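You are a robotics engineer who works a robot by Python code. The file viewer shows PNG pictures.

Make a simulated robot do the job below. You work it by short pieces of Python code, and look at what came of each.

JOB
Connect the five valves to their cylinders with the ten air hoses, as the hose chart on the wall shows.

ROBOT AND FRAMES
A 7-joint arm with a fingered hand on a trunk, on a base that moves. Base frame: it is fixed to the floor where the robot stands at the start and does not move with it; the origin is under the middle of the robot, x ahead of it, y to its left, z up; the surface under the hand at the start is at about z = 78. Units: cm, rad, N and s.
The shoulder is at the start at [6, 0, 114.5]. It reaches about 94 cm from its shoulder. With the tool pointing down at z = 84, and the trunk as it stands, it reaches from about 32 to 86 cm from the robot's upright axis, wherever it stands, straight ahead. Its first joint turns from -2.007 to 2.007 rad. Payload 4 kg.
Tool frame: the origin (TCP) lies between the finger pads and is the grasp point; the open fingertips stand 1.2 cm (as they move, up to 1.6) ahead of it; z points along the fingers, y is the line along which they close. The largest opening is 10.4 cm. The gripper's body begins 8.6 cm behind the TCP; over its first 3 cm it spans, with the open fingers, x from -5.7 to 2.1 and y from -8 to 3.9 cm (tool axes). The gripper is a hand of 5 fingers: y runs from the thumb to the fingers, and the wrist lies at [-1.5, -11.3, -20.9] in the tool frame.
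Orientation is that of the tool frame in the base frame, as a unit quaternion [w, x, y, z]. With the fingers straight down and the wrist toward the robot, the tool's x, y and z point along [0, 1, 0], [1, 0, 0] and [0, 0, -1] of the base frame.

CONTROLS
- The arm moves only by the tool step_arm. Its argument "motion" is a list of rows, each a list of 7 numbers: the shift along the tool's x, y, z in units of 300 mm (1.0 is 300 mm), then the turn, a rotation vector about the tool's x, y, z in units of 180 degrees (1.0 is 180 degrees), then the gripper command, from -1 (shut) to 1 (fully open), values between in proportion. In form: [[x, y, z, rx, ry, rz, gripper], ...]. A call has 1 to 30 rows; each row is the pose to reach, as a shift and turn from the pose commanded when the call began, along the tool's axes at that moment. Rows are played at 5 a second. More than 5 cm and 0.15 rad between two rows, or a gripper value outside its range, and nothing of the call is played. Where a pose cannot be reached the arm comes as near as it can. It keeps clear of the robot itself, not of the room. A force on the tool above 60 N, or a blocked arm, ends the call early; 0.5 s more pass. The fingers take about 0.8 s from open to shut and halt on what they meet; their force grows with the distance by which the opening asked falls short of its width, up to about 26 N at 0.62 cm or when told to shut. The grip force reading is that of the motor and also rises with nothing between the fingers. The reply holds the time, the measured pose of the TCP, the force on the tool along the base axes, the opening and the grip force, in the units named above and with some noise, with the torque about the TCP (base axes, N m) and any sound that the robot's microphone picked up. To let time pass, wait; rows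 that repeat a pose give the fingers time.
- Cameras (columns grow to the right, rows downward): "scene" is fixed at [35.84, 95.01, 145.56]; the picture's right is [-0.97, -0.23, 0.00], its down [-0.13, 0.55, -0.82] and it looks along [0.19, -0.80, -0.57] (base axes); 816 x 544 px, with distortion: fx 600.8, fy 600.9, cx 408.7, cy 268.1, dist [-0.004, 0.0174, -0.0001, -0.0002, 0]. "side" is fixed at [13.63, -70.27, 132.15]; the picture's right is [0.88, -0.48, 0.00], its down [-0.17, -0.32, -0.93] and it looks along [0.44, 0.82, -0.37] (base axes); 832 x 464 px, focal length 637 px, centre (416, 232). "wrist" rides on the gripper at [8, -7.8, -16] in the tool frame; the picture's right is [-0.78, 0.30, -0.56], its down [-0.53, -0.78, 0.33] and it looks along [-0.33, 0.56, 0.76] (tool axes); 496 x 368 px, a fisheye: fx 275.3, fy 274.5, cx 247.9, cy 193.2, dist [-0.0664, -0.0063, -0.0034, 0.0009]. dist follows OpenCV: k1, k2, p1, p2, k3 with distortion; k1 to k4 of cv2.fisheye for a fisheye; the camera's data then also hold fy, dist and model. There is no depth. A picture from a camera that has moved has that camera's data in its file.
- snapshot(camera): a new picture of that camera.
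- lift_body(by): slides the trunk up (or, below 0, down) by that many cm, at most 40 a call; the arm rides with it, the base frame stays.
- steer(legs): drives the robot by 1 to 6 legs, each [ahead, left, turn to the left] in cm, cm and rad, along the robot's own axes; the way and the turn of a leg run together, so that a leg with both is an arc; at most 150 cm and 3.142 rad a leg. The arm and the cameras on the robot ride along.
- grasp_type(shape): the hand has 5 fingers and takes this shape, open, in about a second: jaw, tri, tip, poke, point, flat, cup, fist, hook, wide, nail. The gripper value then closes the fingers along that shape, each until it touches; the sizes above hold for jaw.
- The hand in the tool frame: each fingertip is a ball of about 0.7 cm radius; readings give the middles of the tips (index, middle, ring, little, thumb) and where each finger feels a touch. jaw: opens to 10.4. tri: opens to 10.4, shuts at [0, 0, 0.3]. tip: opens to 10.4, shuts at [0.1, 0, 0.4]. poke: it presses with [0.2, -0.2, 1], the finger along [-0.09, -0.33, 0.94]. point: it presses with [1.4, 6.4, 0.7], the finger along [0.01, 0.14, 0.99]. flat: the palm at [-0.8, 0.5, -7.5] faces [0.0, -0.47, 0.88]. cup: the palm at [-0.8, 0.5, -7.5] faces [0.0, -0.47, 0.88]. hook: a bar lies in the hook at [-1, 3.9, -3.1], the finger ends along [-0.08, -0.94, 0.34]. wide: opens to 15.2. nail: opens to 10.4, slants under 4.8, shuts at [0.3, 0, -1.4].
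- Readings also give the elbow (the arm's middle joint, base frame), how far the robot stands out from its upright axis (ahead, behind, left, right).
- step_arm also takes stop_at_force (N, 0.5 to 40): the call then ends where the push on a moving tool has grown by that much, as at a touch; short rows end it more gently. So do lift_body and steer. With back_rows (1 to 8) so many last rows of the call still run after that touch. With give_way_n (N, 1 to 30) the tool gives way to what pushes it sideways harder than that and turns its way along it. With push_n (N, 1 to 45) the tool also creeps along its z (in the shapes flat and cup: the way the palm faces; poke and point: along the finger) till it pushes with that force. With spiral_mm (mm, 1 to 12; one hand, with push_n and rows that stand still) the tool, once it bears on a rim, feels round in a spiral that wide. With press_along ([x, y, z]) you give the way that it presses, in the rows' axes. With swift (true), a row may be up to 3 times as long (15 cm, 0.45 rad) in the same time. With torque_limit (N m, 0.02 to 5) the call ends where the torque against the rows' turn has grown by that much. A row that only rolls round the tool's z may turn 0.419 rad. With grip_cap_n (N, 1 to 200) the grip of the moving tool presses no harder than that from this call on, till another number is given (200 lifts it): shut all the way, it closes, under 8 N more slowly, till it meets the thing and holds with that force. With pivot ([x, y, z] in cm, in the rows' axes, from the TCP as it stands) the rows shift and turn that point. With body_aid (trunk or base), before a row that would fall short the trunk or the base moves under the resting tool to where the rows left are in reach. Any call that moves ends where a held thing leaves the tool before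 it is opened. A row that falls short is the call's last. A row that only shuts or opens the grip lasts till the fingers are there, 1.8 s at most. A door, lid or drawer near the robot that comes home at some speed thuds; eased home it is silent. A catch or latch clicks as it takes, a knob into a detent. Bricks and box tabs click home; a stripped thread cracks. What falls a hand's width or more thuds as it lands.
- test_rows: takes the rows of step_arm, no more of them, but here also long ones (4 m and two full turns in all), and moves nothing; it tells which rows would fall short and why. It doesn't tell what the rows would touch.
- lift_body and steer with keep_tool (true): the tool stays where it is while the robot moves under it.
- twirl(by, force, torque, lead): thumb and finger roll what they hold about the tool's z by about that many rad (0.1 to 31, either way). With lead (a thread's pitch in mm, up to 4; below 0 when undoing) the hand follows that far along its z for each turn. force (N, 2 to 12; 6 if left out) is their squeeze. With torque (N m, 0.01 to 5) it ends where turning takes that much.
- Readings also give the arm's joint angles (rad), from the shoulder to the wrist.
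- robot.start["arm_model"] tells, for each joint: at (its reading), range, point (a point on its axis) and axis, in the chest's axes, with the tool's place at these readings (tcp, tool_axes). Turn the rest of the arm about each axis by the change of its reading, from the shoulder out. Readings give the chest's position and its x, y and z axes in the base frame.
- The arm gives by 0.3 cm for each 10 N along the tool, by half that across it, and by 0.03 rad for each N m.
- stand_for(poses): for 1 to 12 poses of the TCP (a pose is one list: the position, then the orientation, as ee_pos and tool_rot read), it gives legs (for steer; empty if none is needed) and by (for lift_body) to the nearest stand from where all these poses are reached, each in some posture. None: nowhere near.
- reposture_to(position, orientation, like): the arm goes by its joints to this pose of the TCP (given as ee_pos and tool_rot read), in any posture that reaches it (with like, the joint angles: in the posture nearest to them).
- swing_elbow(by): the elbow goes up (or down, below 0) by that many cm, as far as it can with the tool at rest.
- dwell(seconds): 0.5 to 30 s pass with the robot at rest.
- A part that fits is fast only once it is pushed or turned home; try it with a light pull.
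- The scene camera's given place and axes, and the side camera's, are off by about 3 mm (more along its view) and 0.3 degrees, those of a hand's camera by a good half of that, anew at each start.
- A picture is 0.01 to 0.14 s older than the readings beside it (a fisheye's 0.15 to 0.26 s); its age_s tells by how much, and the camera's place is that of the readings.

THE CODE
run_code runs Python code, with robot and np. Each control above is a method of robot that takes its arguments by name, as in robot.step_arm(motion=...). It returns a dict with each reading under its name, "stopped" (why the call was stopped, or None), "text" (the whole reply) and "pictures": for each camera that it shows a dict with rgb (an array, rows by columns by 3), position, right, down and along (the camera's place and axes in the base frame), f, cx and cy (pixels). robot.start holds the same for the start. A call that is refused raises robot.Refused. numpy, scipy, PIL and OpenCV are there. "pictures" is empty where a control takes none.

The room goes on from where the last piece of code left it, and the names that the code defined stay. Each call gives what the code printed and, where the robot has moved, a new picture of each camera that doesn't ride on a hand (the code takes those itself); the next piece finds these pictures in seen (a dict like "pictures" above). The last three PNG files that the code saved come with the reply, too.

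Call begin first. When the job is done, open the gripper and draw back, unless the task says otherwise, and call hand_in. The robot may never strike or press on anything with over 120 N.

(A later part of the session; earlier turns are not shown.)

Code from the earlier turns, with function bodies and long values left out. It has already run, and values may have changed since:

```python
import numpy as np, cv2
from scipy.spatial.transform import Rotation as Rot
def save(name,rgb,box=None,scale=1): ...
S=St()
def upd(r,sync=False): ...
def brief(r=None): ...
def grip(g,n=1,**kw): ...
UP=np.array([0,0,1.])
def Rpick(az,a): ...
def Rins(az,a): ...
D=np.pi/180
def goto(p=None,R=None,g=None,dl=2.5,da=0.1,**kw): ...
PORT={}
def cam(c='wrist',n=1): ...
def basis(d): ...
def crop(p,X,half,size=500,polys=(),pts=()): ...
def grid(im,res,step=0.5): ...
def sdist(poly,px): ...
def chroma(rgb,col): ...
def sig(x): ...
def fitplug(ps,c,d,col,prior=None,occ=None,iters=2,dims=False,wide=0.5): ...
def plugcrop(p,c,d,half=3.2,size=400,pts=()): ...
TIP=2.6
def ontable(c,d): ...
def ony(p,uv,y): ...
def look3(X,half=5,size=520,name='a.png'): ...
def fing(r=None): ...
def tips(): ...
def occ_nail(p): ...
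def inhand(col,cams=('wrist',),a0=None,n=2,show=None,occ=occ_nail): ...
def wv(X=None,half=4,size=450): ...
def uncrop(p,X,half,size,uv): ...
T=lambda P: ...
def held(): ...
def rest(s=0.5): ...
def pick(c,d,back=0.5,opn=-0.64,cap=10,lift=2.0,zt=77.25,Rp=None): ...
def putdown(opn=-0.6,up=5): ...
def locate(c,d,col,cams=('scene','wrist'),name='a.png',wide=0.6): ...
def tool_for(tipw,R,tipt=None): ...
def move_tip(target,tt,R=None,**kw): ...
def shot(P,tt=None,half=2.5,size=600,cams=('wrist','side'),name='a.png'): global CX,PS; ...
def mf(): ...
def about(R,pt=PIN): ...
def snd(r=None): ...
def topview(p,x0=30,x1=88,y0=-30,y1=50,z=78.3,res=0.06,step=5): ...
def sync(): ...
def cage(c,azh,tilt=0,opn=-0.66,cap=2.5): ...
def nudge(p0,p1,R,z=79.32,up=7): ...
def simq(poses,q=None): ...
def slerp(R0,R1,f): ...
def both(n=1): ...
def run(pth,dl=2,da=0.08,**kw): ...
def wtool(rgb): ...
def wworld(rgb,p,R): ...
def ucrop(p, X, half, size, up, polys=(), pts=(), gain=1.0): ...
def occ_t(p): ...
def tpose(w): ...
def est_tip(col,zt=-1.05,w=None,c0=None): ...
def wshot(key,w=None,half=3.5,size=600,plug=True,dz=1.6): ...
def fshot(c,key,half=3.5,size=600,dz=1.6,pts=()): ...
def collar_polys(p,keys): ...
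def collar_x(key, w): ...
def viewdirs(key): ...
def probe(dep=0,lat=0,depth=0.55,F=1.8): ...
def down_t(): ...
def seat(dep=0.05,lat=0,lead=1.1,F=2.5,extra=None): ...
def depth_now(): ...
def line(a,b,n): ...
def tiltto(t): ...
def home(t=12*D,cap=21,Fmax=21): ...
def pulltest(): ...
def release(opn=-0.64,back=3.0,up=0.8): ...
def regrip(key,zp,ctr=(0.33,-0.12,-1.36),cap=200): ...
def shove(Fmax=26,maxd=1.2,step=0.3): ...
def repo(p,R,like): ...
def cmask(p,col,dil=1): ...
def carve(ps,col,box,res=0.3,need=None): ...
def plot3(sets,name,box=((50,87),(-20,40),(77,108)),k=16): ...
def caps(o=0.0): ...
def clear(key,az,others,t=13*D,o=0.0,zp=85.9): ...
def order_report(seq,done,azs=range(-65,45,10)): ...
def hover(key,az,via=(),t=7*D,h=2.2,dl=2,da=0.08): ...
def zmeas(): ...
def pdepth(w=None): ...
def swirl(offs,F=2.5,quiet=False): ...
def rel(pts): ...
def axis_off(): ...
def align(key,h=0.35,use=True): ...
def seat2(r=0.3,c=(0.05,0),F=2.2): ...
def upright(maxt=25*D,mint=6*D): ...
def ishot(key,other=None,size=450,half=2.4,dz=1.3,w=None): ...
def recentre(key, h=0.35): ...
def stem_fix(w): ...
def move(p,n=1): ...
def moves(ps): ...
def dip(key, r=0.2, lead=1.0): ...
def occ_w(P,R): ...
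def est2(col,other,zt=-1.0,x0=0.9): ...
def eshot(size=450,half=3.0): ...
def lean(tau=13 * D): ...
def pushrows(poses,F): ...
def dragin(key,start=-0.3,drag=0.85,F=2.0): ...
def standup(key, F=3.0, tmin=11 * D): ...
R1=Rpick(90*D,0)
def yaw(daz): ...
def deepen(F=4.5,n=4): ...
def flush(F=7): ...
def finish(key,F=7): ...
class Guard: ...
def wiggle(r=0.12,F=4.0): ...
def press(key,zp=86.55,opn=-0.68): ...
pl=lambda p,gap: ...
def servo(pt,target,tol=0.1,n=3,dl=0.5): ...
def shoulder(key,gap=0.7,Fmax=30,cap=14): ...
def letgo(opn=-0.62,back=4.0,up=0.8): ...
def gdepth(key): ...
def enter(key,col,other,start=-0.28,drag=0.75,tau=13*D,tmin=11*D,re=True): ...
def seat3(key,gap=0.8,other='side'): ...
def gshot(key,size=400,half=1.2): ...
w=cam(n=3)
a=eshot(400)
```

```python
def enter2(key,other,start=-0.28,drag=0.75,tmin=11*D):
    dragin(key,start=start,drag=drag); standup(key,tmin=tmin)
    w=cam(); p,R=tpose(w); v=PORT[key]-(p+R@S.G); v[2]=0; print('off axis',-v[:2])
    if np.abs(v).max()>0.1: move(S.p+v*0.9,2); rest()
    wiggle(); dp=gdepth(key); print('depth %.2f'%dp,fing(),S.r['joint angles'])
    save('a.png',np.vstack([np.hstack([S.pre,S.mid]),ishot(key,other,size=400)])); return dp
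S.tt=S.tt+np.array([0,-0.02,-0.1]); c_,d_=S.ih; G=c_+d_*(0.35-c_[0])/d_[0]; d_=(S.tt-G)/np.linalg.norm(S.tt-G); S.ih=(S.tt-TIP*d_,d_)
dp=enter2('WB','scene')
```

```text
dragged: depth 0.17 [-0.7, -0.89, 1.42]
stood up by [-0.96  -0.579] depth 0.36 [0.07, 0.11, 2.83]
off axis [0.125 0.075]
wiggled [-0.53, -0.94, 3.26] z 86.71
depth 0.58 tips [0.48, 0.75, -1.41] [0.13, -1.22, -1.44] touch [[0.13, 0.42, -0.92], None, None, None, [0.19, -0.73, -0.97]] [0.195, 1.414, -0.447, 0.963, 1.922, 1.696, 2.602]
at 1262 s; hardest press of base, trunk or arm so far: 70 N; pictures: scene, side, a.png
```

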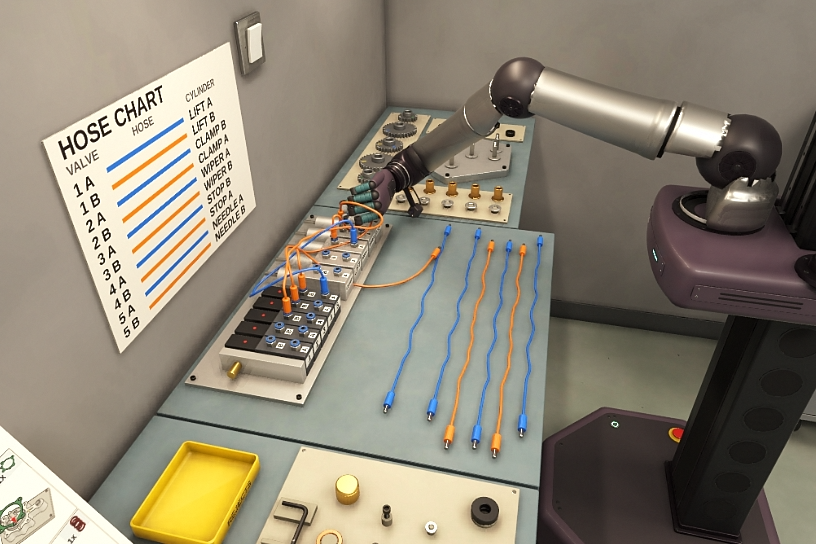

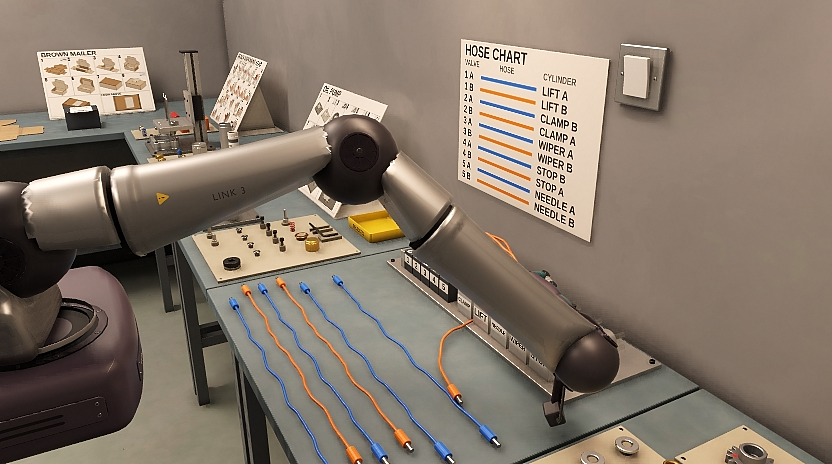

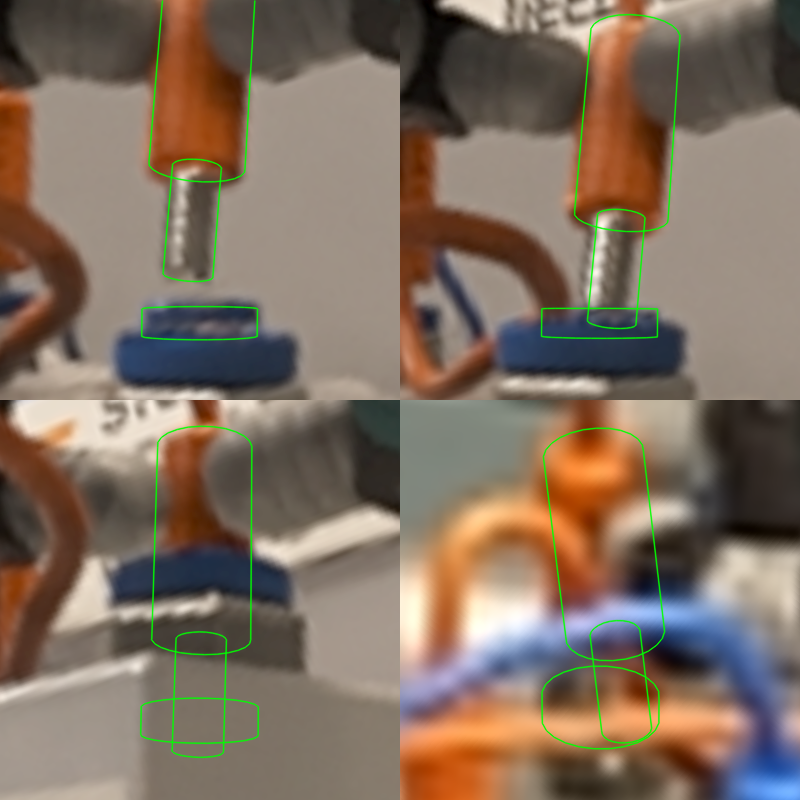

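```python
def peek(key,t1,F=2.5):
    t0=np.arcsin(-S.R[2,2]); hx=np.cross(UP,S.u); g0=S.p+S.R@S.G; ps=[]
    for i in range(1,7):
        Ri=Rot.from_rotvec(hx*(t1-t0)*i/6).as_matrix()@S.R; ps.append((g0-Ri@S.G,Ri))
    pushrows(ps+[ps[-1]],F); print(mf(),fing(),'depth %.2f'%gdepth(key))
peek('WB',22*D); save('a.png',np.hstack([wshot('WB',plug=False,half=2.6,size=450),fshot('scene','WB',2.6,450)]))
```

```text
[1.29, -0.16, 3.31] tips [0.48, 0.75, -1.41] [0.1, -1.17, -1.42] touch [[0.27, 0.43, -1.0], None, None, None, [0.39, -0.73, -0.88]] depth 0.67
at 1264 s; hardest press of base, trunk or arm so far: 70 N; pictures: scene, side, a.png
```

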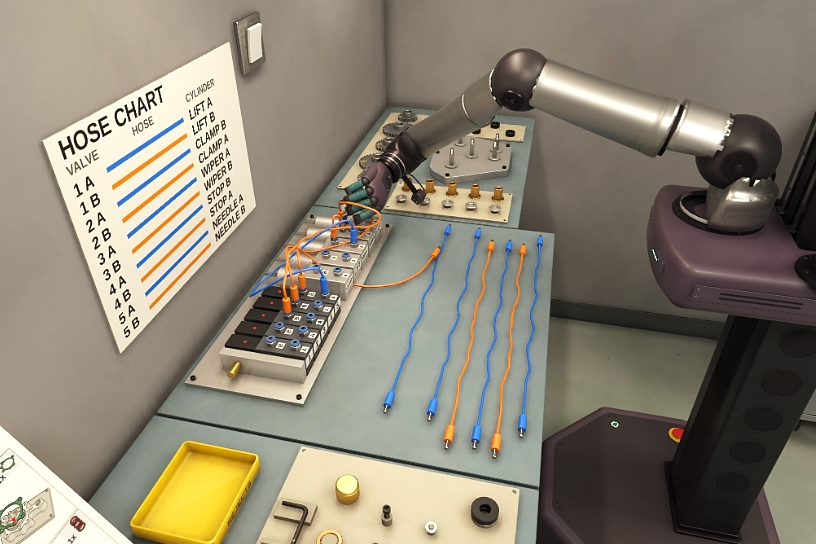

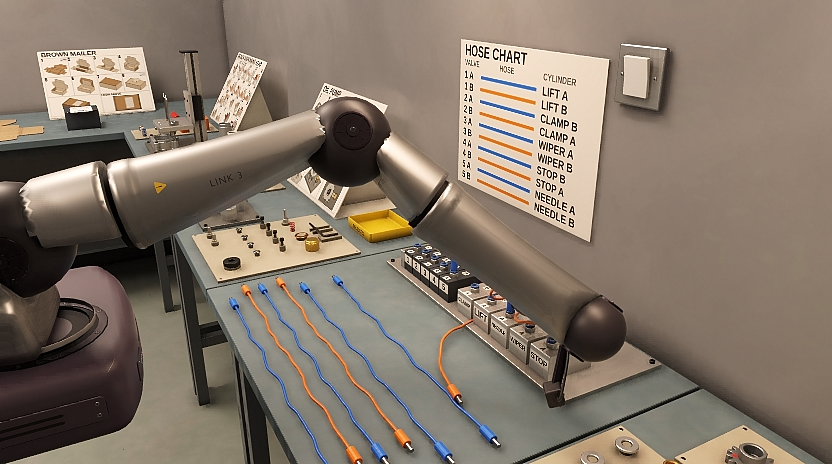

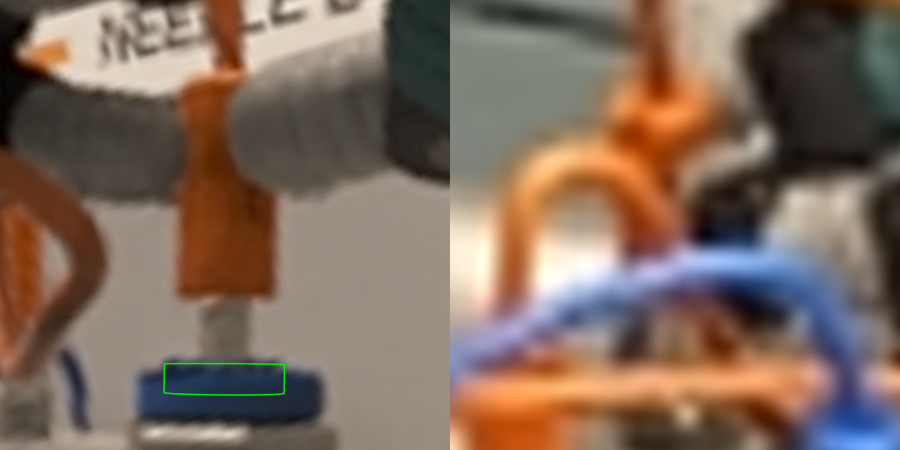

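```python
sn=seat3('WB',gap=0.75,other='scene')
```

```text
left [-0.063 -0.06  -0.058]
t1272.5 p[74.02, -3.4, 88.03] F[0.3, 1.1, 2.4] M[-0.01, 0.04, -0.01] w0.03 gf6.9  [-0.09, 0.29, 1.8] tips [0.56, 0.23, -1.37] [0.29, -1.11, -1.49] touch [[1.05, 0.08, -1.25], None, None, None, None]
 push 0.14 [0.53, 0.29, 4.78] [] w 0.03
 push 0.30 [-0.01, 0.6, 7.57] [] w 0.03
 push 0.38 [-0.73, 1.11, 11.28] [] w 0.03
 push 0.65 [-0.25, 0.57, 11.2] [] w 0.03
 push 0.91 [-0.74, 0.85, 10.19] ['heard: snap'] w 0.03
tips [0.45, 0.12, -1.45] [0.22, -0.96, -1.63] touch [[0.92, -0.06, -1.26], None, None, None, None]
SNAP
released t1285.1 p[70.54, -5.06, 88.19] F[0.4, 0.2, -0.5] M[-0.02, -0.02, 0.0] w2.03 gf0.0
at 1285 s; hardest press of base, trunk or arm so far: 70 N; pictures: scene, side, a.png
```

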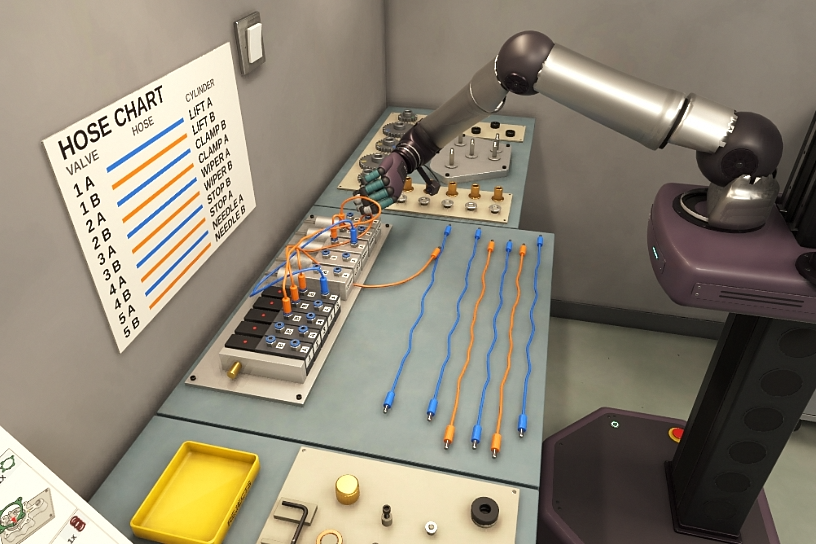

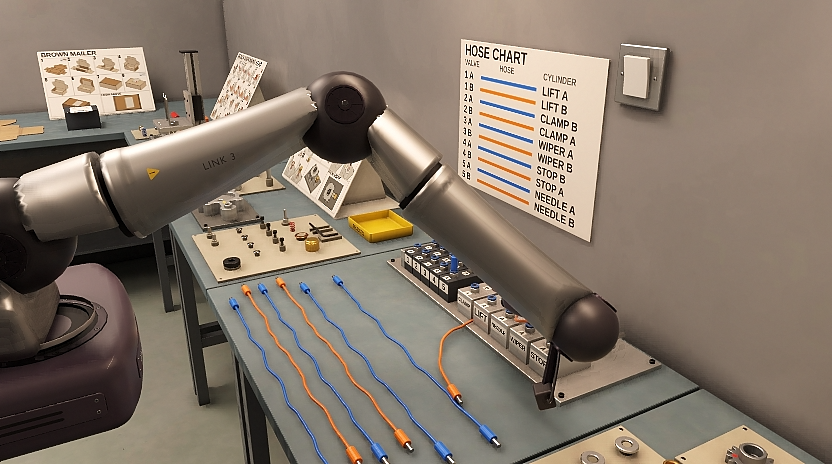

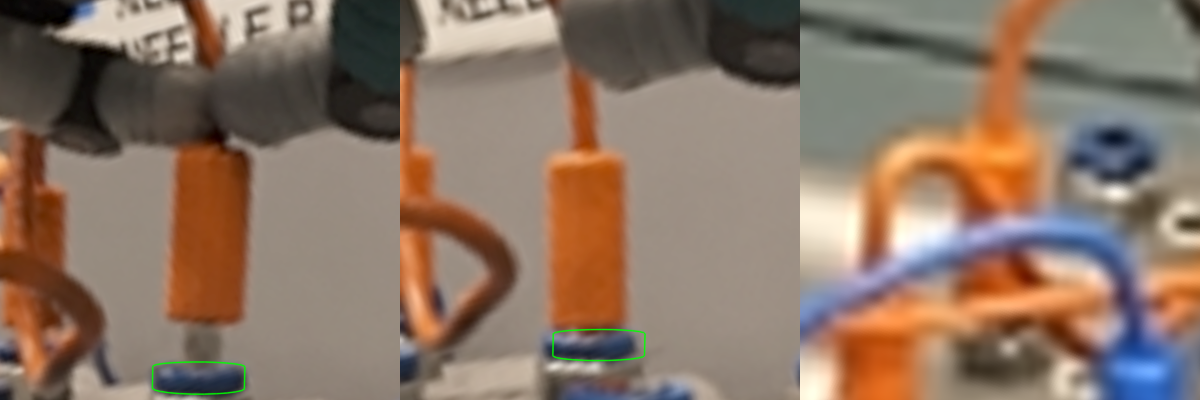

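```python
goto(S.p+[-5,-5,2],dl=1,stop_at_force=4); goto(S.p+[-4,-1,8]); rest(); w=cam(n=2)
run([(np.array([54,-12,108.]),S.R)]); rest()
sc=cam('scene',3); sd=cam('side',3)
save('a.png',np.hstack([crop(sc,[71,2,86],14,600),crop(sd,[71,2,86],14,600)])); save('b.png',ucrop(w,[70,-2,85],13,700,UP)[0])
```

```text
at 1293 s; hardest press of base, trunk or arm so far: 70 N; pictures: scene, side, a.png, b.png
```

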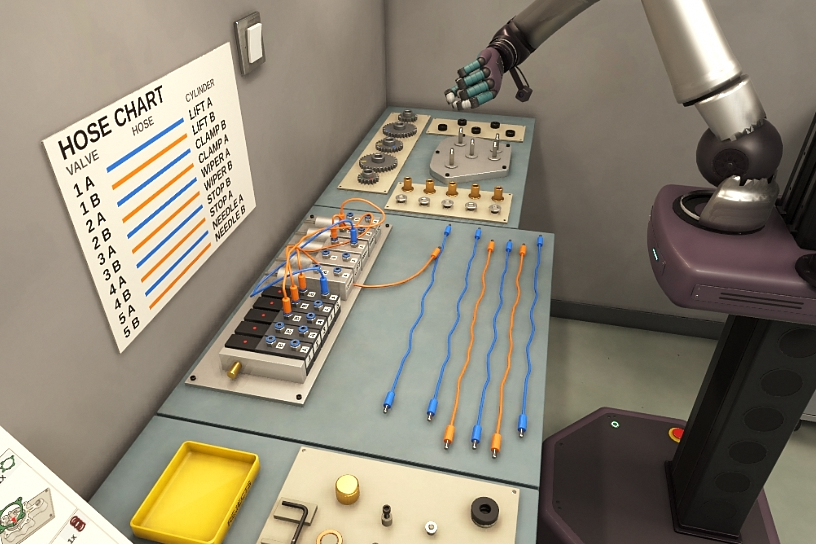

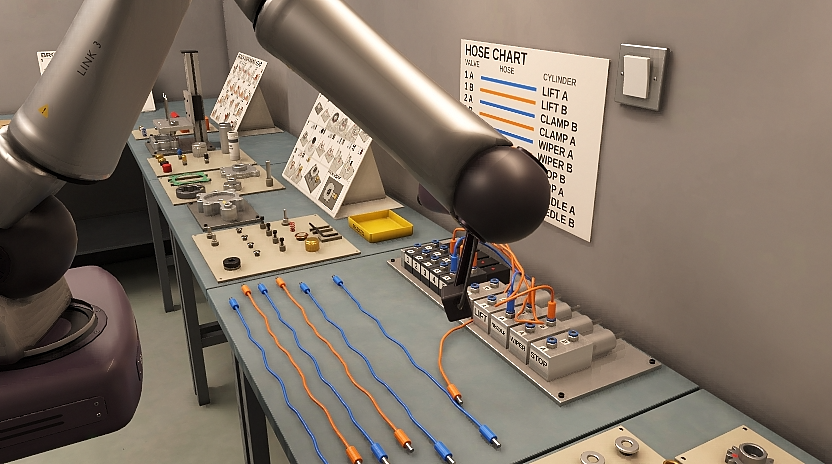

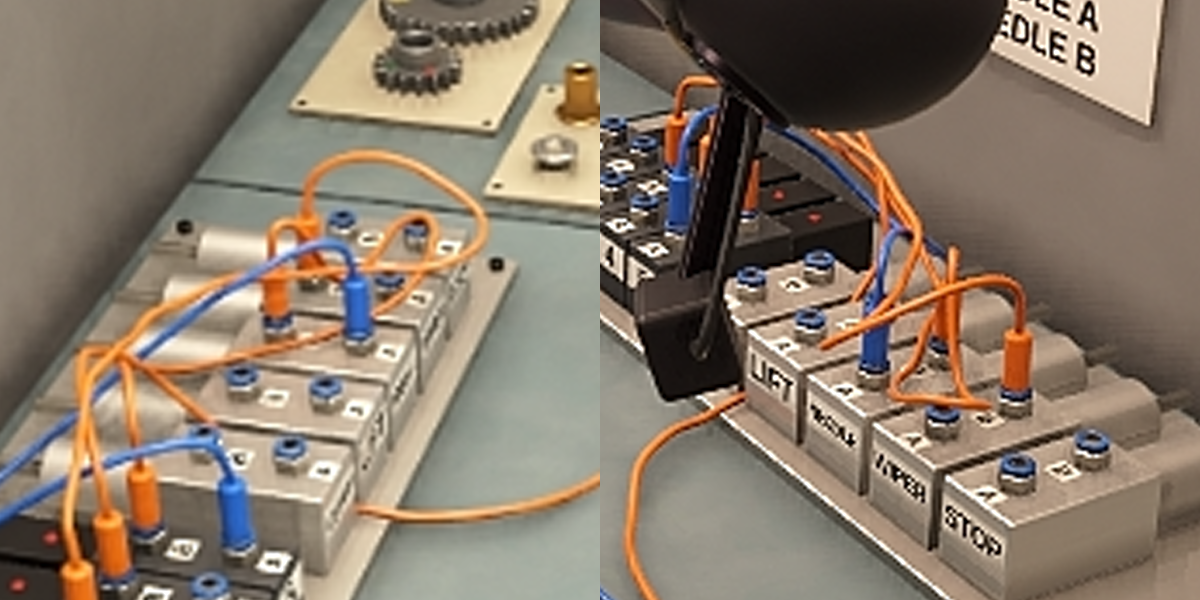

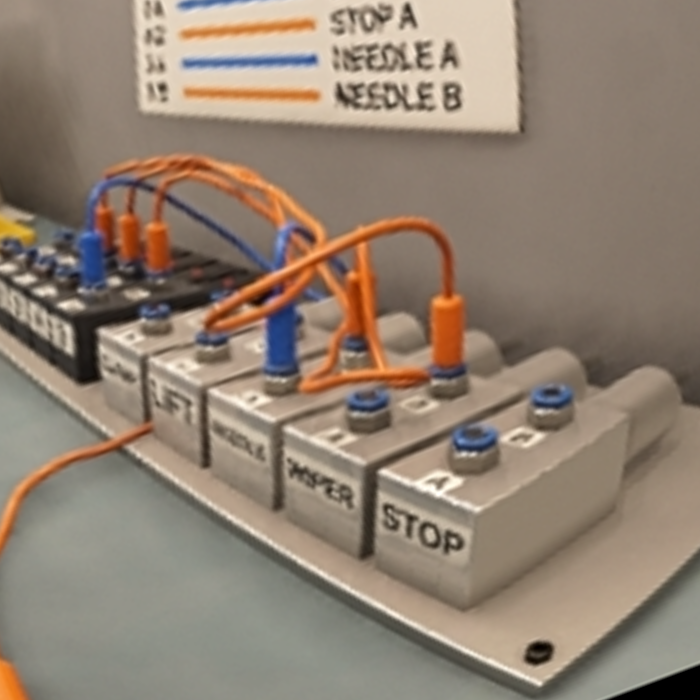

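```python
done=['5B','NB','NA','5A','4B','3B','WB']
def rep(seq,done,azs=range(-85,50,10),zp=86.45):
    done=list(done); print('     ',' '.join('%5d'%a for a in azs))
    for k in seq:
        print('%-5s'%k,' '.join('%5.1f'%min(clear(k,a*D,done,zp=zp),clear(k,a*D,done,o=0.4,zp=zp+0.1)) for a in azs)); done.append(k)
rep(['CA','LB','CB','LA'],done); rep(['LB','CA','CB','LA'],done); rep(['LB','LA','CB','CA'],done); rep(['LA','LB','CA','CB'],done); rep(['LA','CA','LB','CB'],done)
rep(['SA','SB','WA'],done); rep(['WA','SA','SB'],done); rep(['SB','WA','SA'],done)
rep(['1B','2B','4A','3A','2A','1A'],done); rep(['2B','1B','1A','2A','3A','4A'],done)
```

```text
-85   -75   -65   -55   -45   -35   -25   -15    -5     5    15    25    35    45
CA      0.3   0.2   0.0  -0.1   0.0   0.2   0.4   0.7   1.4   2.1   2.6   2.5   2.2   1.9
LB     -0.3   0.0   0.6   0.6   0.4   0.2  -0.1  -0.2  -0.6  -0.6  -0.4  -0.5  -9.0  -9.0
CB     -0.8  -0.8  -0.7  -0.6  -0.1   0.1   0.4   0.6   0.3  -0.0  -0.4  -0.5  -9.0  -9.0
LA     -0.3  -0.1  -0.0  -0.3  -0.5  -0.7  -0.7  -0.4   0.1  -0.0  -0.4  -0.5  -0.7  -0.6
        -85   -75   -65   -55   -45   -35   -25   -15    -5     5    15    25    35    45
LB      1.5   2.2   2.4   2.0   1.7   1.3   0.6  -0.2  -0.6  -0.6  -0.4  -0.5  -9.0  -9.0
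CA      0.3   0.2   0.0  -0.1   0.0   0.2   0.4   0.7   1.4   2.1   2.2   1.9   1.6   1.2
CB     -0.8  -0.8  -0.7  -0.6  -0.1   0.1   0.4   0.6   0.3  -0.0  -0.4  -0.5  -9.0  -9.0
LA     -0.3  -0.1  -0.0  -0.3  -0.5  -0.7  -0.7  -0.4   0.1  -0.0  -0.4  -0.5  -0.7  -0.6
        -85   -75   -65   -55   -45   -35   -25   -15    -5     5    15    25    35    45
LB      1.5   2.2   2.4   2.0   1.7   1.3   0.6  -0.2  -0.6  -0.6  -0.4  -0.5  -9.0  -9.0
LA     -0.3   0.2   0.7   1.3   1.7   1.6   1.1   0.6   0.3  -0.0  -0.4  -0.5  -0.7  -0.6
CB      0.2   0.2   0.0  -0.1   0.0   0.1   0.4  -0.2  -0.6  -0.6  -0.4  -0.5  -9.0  -9.0
CA     -0.3   0.2   0.0  -0.1   0.0   0.2   0.4   0.6   0.3  -0.0  -0.4  -0.5  -0.7  -0.6
        -85   -75   -65   -55   -45   -35   -25   -15    -5     5    15    25    35    45
LA      2.3   2.7   2.8   2.7   2.2   1.6   1.1   0.6   0.3  -0.0  -0.4  -0.5  -0.7  -0.6
LB     -0.8  -0.8  -0.7  -0.6  -0.1   0.2   0.6  -0.2  -0.6  -0.6  -0.4  -0.5  -9.0  -9.0
CA      0.3   0.2   0.0  -0.1   0.0   0.2   0.4   0.6   0.3  -0.0  -0.4  -0.5  -0.7  -0.6
CB     -0.8  -0.8  -0.7  -0.6  -0.1   0.1   0.4  -0.2  -0.6  -0.6  -0.4  -0.5  -9.0  -9.0
        -85   -75   -65   -55   -45   -35   -25   -15    -5     5    15    25    35    45
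LA      2.3   2.7   2.8   2.7   2.2   1.6   1.1   0.6   0.3  -0.0  -0.4  -0.5  -0.7  -0.6
CA      0.3   0.2   0.0  -0.1   0.0   0.2   0.4   0.6   0.3  -0.0  -0.4  -0.5  -0.7  -0.6
LB     -0.8  -0.8  -0.7  -0.6  -0.1   0.2  -0.1  -0.2  -0.6  -0.6  -0.4  -0.5  -9.0  -9.0
CB     -0.8  -0.8  -0.7  -0.6  -0.1   0.1   0.4  -0.2  -0.6  -0.6  -0.4  -0.5  -9.0  -9.0
        -85   -75   -65   -55   -45   -35   -25   -15    -5     5    15    25    35    45
SA     -0.2  -0.1  -0.0   0.3   1.0   1.7   2.2   2.6   3.1   3.6   4.2   4.6   4.9   5.1
SB     -0.8  -0.8  -0.7  -0.6  -0.5  -0.7  -0.7  -0.4   0.1   0.5   0.9   0.6   0.2  -0.2
WA     -0.3  -0.1  -0.0  -0.3  -0.5  -0.7  -0.7  -0.4   0.1  -0.0  -0.4  -0.5  -0.7  -0.6
        -85   -75   -65   -55   -45   -35   -25   -15    -5     5    15    25    35    45
WA     -0.3  -0.1  -0.0  -0.3  -0.5  -0.7  -0.7  -0.4   0.1   0.5   0.9   1.4   2.0   1.5
SA     -0.2  -0.1  -0.0  -0.3  -0.5  -0.7  -0.7  -0.4   0.1   0.5   0.9   1.4   2.0   2.5
SB     -0.8  -0.8  -0.7  -0.6  -0.5  -0.7  -0.7  -0.4  -0.2  -0.1   0.0   0.5   0.2  -0.2
        -85   -75   -65   -55   -45   -35   -25   -15    -5     5    15    25    35    45
SB      0.8   0.8   0.1  -0.3  -0.5  -0.7  -0.7  -0.4   0.1   0.5   0.9   1.4   2.0   2.5
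WA     -0.3  -0.1  -0.0  -0.3  -0.5  -0.7  -0.7  -0.4   0.1   0.5   0.9   1.4   1.6   1.2
SA     -0.3  -0.1  -0.0  -0.3  -0.5  -0.7  -0.7  -0.4   0.1   0.5   0.9   1.4   2.0   1.5
        -85   -75   -65   -55   -45   -35   -25   -15    -5     5    15    25    35    45
1B      5.6   5.3   4.8   4.2   3.7   3.1   2.6   2.3   2.0   1.6   0.6  -0.2  -9.0  -9.0
2B      1.2   1.1   1.0   0.6   0.1  -0.5  -0.8  -0.8  -0.9  -0.9  -0.9  -0.8  -9.0  -9.0
4A     -0.6  -0.7  -0.3   0.3   0.7   0.6   0.1  -0.5  -0.9  -0.9  -0.9  -0.8  -0.5  -0.0
3A     -0.6  -0.7  -0.3   0.3   0.7   0.6   0.1  -0.5  -0.9  -0.9  -0.9  -0.8  -0.5  -0.4
2A     -0.6  -0.7  -0.3   0.3   0.7   0.6   0.1  -0.5  -0.9  -0.9  -0.9  -0.8  -0.5  -0.4
1A     -0.3   0.2   0.7   1.3   1.1   0.6   0.1  -0.5  -0.9  -0.9  -0.9  -0.8  -0.5  -0.4
        -85   -75   -65   -55   -45   -35   -25   -15    -5     5    15    25    35    45
2B      2.3   2.1   1.9   1.6   1.1   0.6   0.1  -0.5  -0.9  -0.9  -0.9  -0.8  -9.0  -9.0
1B      2.3   2.1   1.9   1.6   1.1   0.6   0.1  -0.5  -0.9  -0.9  -0.9  -0.8  -9.0  -9.0
1A     -0.3   0.2   0.7   1.3   1.7   2.1   2.3   2.6   2.8   2.4   1.8   1.3   0.8   0.5
2A     -0.6  -0.7  -0.3   0.3   0.1  -0.5  -0.8  -0.8  -0.8  -0.7  -0.2   0.4   0.8   0.5
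3A     -0.6  -0.7  -0.3  -0.1   0.0  -0.5  -0.8  -0.8  -0.8  -0.7  -0.2  -0.2  -0.5  -0.4
4A     -0.6  -0.7  -0.3  -0.1   0.0  -0.5  -0.8  -0.8  -0.9  -0.9  -0.9  -0.8  -0.5  -0.0
at 1293 s; hardest press of base, trunk or arm so far: 70 N; pictures: none, as the robot has not moved
```

```python
repo([54,-6,106],Rpick(90*D,0),[0.2,0.22,0.03,1.95,0.06,0.33,-0.09])
upd(robot.grasp_type(shape='tip')); S.g=1; grip(-1,3,grip_cap_n=5)
run([(np.array([52,-9,88.]),R1)]); rest()
c,d=locate(np.array([54.1,-6.3,78.5]),np.array([-0.17,-1,0]),'o',cams=('side','wrist','scene'),wide=1.0)
```

```text
reposture t1297.3 p[53.95, -5.96, 106.13] F[0.5, 0.7, -0.9] M[0.06, -0.02, -0.01] w2.04 gf0.2  [0.417, 0.182, 0.241, 1.866, 0.161, 0.471, -0.311] [11.89, -2.58, 142.98]
plug [53.844 -6.843 78.554] [-0.154 -0.988 -0.012] az -99 q 0.14
at 1308 s; hardest press of base, trunk or arm so far: 70 N; pictures: scene, side, a.png
```

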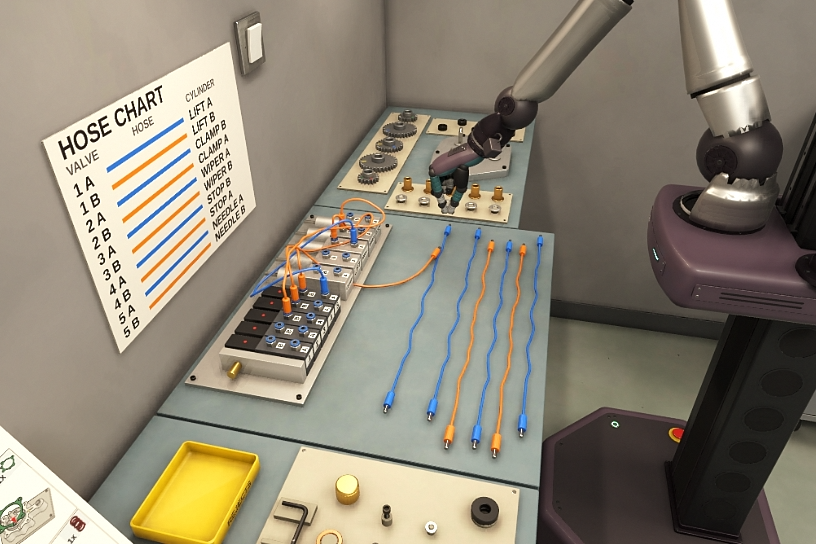

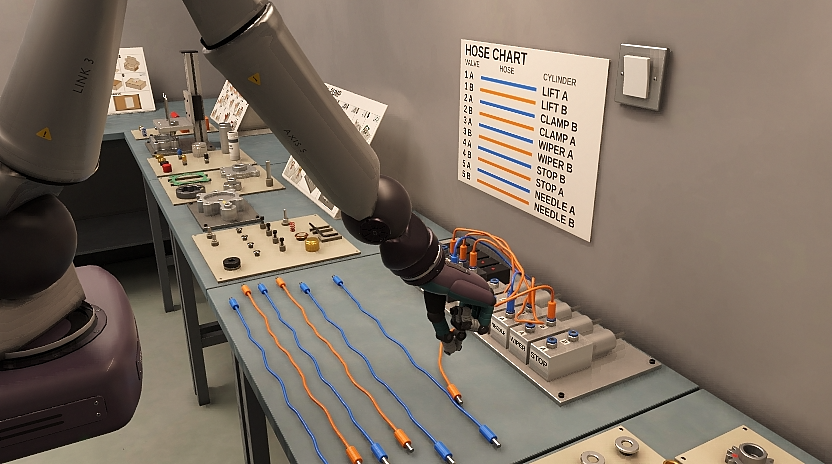

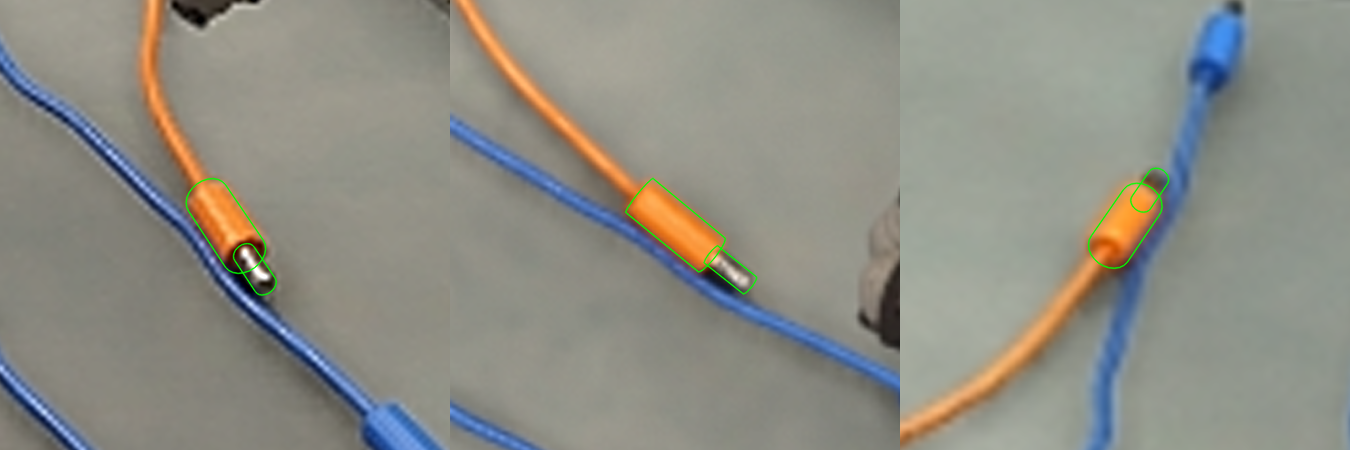

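```python
nudge([51.6,-6.65],[56.9,-7.0],R1,z=79.8)
upd(robot.grasp_type(shape='nail')); S.g=1; grip(-0.66,3)
c,d=locate(np.array([58.3,-7.5,78.5]),np.array([-0.1,-1,0]),'o',cams=('scene','wrist'),wide=2.0)
```

```text
nudge from t1313.6 p[51.77, -6.55, 79.9] F[0.1, 0.1, -0.2] M[0.02, 0.01, -0.03] w0.00 gf2.1 
to t1317.4 p[57.14, -7.0, 79.72] F[-0.3, -0.1, 0.5] M[0.01, 0.0, -0.02] w0.00 gf1.8 
plug [58.48  -7.208 78.516] [ 0.355 -0.311 -0.881] az -41 q 0.85
at 1324 s; hardest press of base, trunk or arm so far: 70 N; pictures: scene, side, a.png
```

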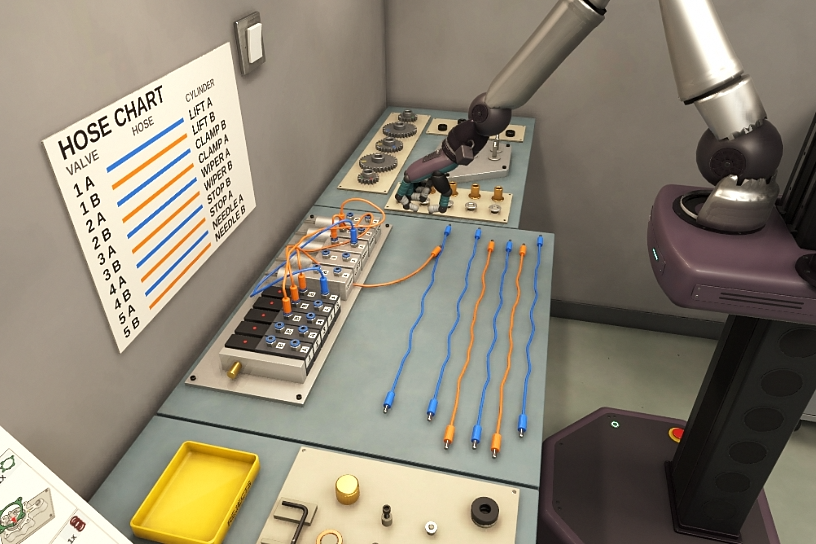

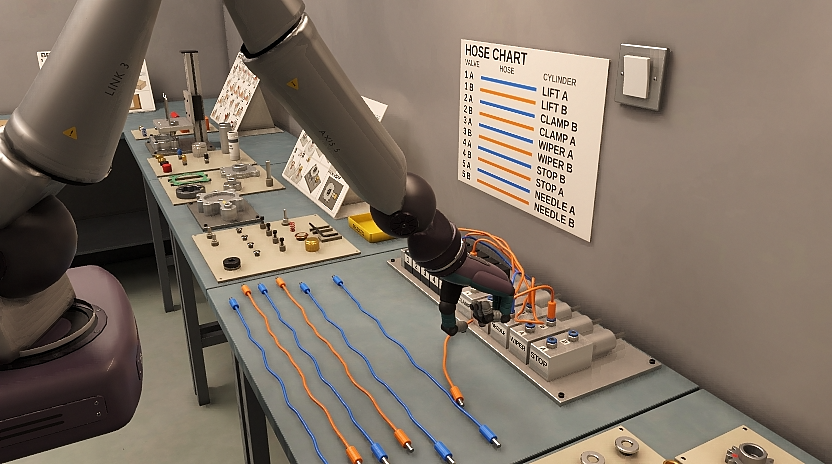

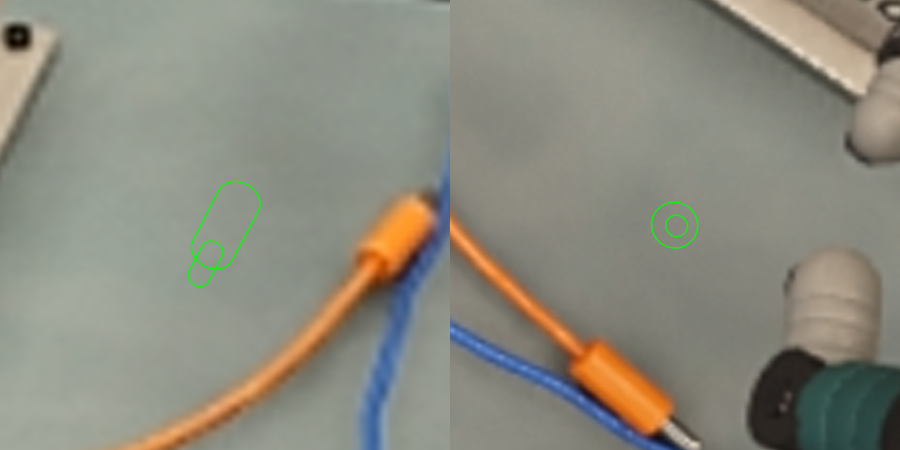

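```python
upd(robot.grasp_type(shape='tip')); S.g=1; grip(-1,3,grip_cap_n=5)
goto([51.5,-7.1,85],R1); sync(); goto([51.5,-7.1,81],dl=1); goto([51.5,-7.1,79.75],dl=0.3,stop_at_force=2.5); ims=[crop(cam('scene'),[57,-4,79],9,400)]
for x,y in ((55,-7.3),(58,-7.6),(61,-7.9)):
    goto([x,y,79.7 if x<56 else 79.45],dl=0.4,stop_at_force=4); rest(); print(brief()); ims.append(crop(cam('scene'),[57,-4,79],9,400))
save('a.png',np.hstack(ims))
```

```text
t1337.0 p[55.02, -7.1, 79.57] F[-0.4, 0.0, 1.2] M[0.04, -0.03, -0.02] w0.01 gf5.3 
t1339.7 p[57.92, -7.37, 79.6] F[-0.7, -0.2, -0.6] M[0.0, 0.02, 0.01] w0.01 gf5.3 
t1342.5 p[60.88, -7.8, 79.46] F[-0.5, -1.0, -0.5] M[0.01, -0.02, 0.0] w0.01 gf5.1
at 1343 s; hardest press of base, trunk or arm so far: 70 N; pictures: scene, side, a.png
```

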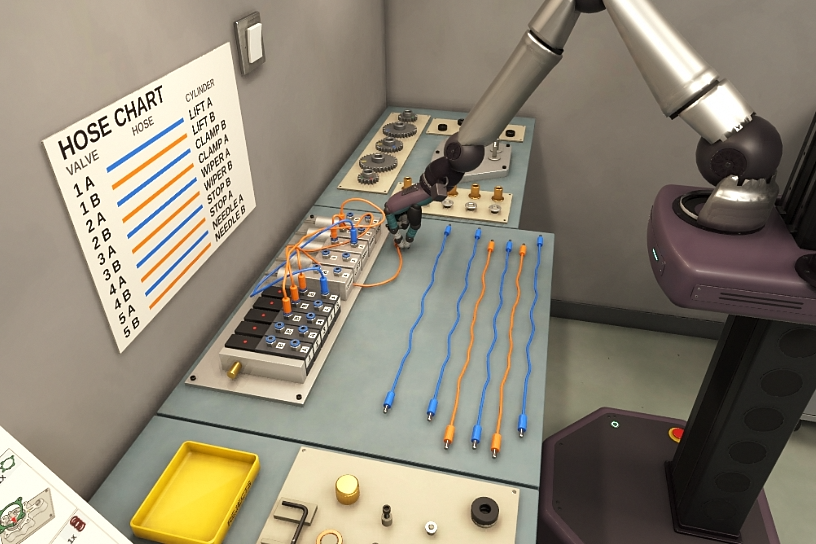

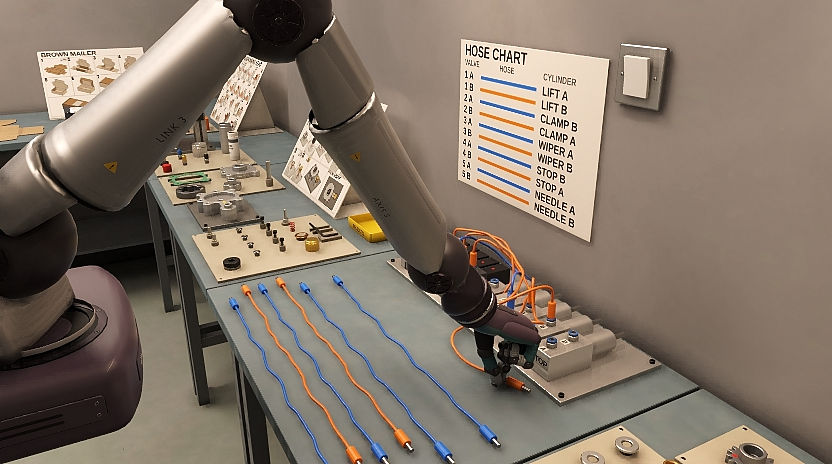

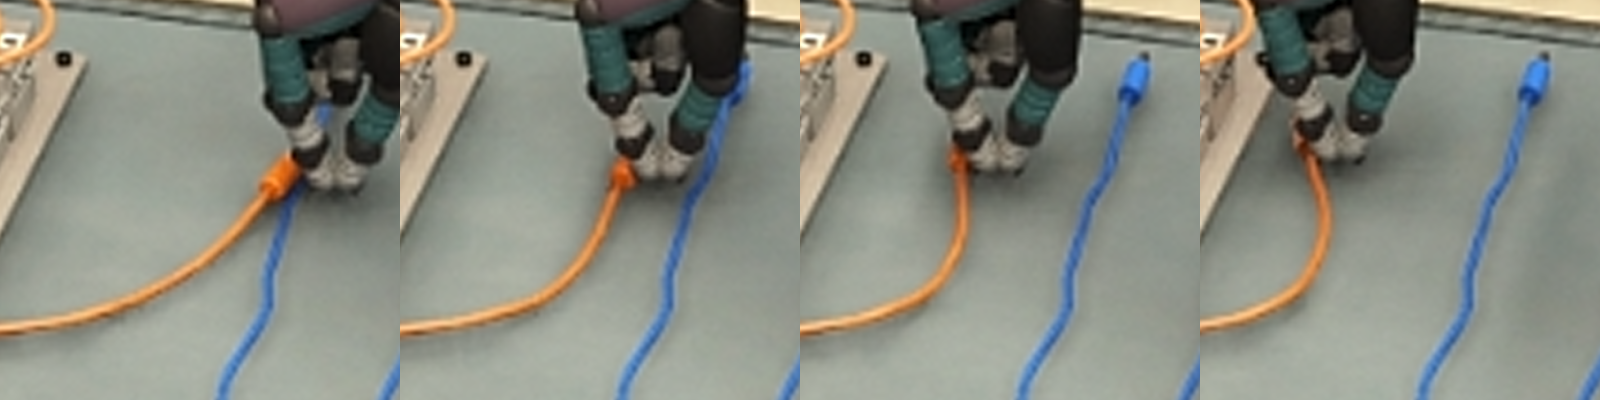

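```python
goto([61.8,-8.0,79.45],dl=0.4,stop_at_force=4); rest(2); goto([56,-8.0,79.6],dl=0.3); goto(S.p+[0,0,7],dl=1.5); rest(1)
upd(robot.grasp_type(shape='nail')); S.g=1; grip(-0.66,3)
save('a.png',topview(cam('scene',3),45,72,-22,15,res=0.04))
```

```text
at 1356 s; hardest press of base, trunk or arm so far: 70 N; pictures: scene, side, a.png
```

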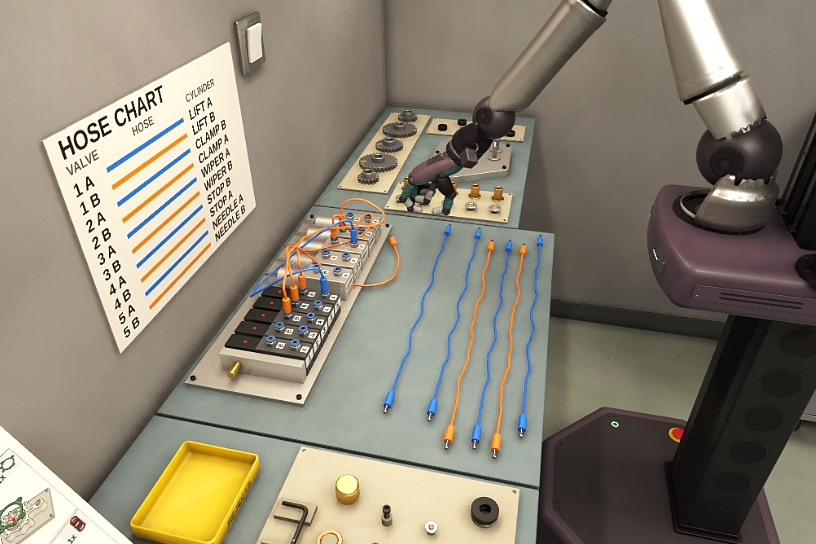

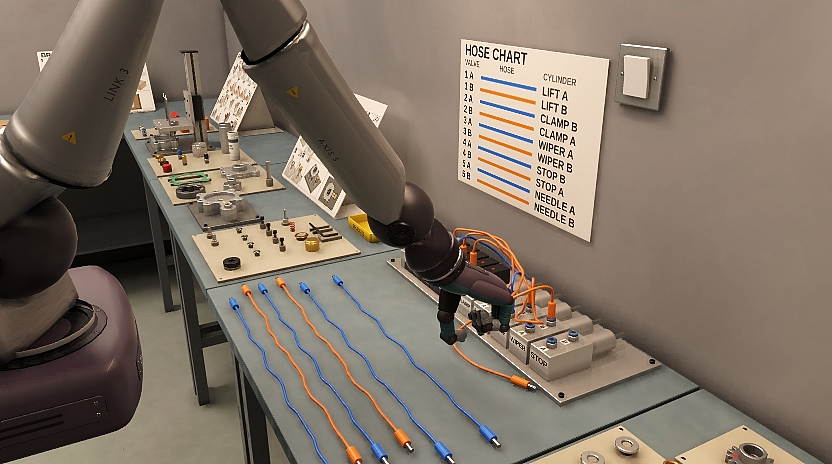

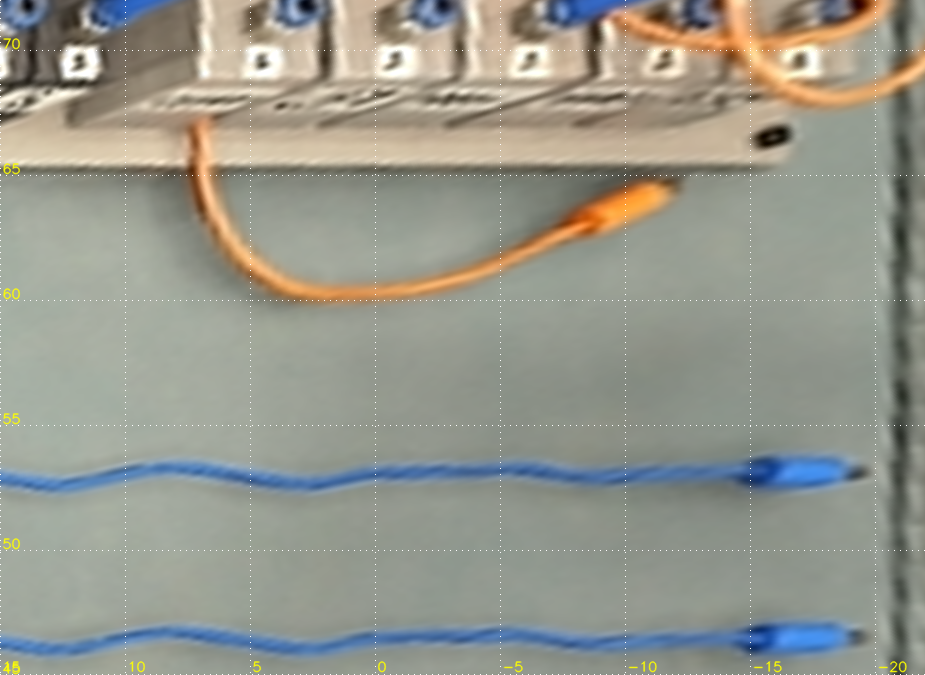

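```python
c,d=locate(np.array([63.5,-9.4,78.5]),np.array([0.4,-0.91,0]),'o',cams=('scene','side'),wide=1.0,name=None)
upd(robot.grasp_type(shape='tip')); S.g=1; grip(-1,3,grip_cap_n=5)
azn=np.arctan2(d[1],d[0])+np.pi/2; n=np.array([np.cos(azn),np.sin(azn),0]); Rn=Rpick(azn,0); p0=c+1.35*n-0.1*d
ok=run([(np.array([59,-11,88.]),Rn),(np.r_[p0[:2],84.5],Rn)]); sync(); servo((0.05,-0.1,0.3),np.r_[p0[:2],81.5])
goto(np.r_[S.p[:2],79.5],dl=0.25,stop_at_force=2); rest(); print(brief()); ims=[crop(cam('side'),[61,-9,79],7,400)]
for f in (1.5,3,4.8):
    goto(np.r_[(p0+f*np.array([-1,-0.15,0]))[:2],79.4],dl=0.4,stop_at_force=4); rest(); print(brief()); ims.append(crop(cam('side'),[61,-9,79],7,400))
goto(S.p+[0.5,0,0.3]); goto(S.p+[0,0,7],dl=1.5); upd(robot.grasp_type(shape='nail')); S.g=1; grip(-0.66,3)
save('b.png',np.hstack(ims)); save('a.png',topview(cam('side',3),45,72,-22,15,res=0.04))
```

```text
plug [63.538 -9.26  78.516] [ 0.417 -0.909  0.012] az -65 q 0.12
!! follow ended: ep 0.58 er 0.000 t1371.6 p[64.65, -8.47, 80.04] F[-0.4, -0.2, 1.1] M[0.0, -0.02, -0.02] w0.00 gf4.7 STOP stopped in row 10: the force on the tool changed by as much as was asked; the commanded pose now lies on the row's line, as far along as the tool got
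t1372.1 p[64.65, -8.46, 80.04] F[-0.2, 0.0, -0.3] M[-0.01, -0.04, 0.01] w0.00 gf4.9 
t1374.2 p[63.19, -8.95, 79.34] F[-0.1, -0.1, 1.0] M[0.02, 0.05, -0.02] w0.00 gf4.9 
t1376.3 p[61.82, -9.17, 79.4] F[1.1, -0.1, -0.5] M[-0.01, 0.01, -0.03] w0.00 gf5.0 
t1378.5 p[60.15, -9.6, 79.33] F[-0.3, 0.2, -0.2] M[0.0, 0.0, -0.03] w0.00 gf4.7
at 1385 s; hardest press of base, trunk or arm so far: 70 N; pictures: scene, side, b.png, a.png
```

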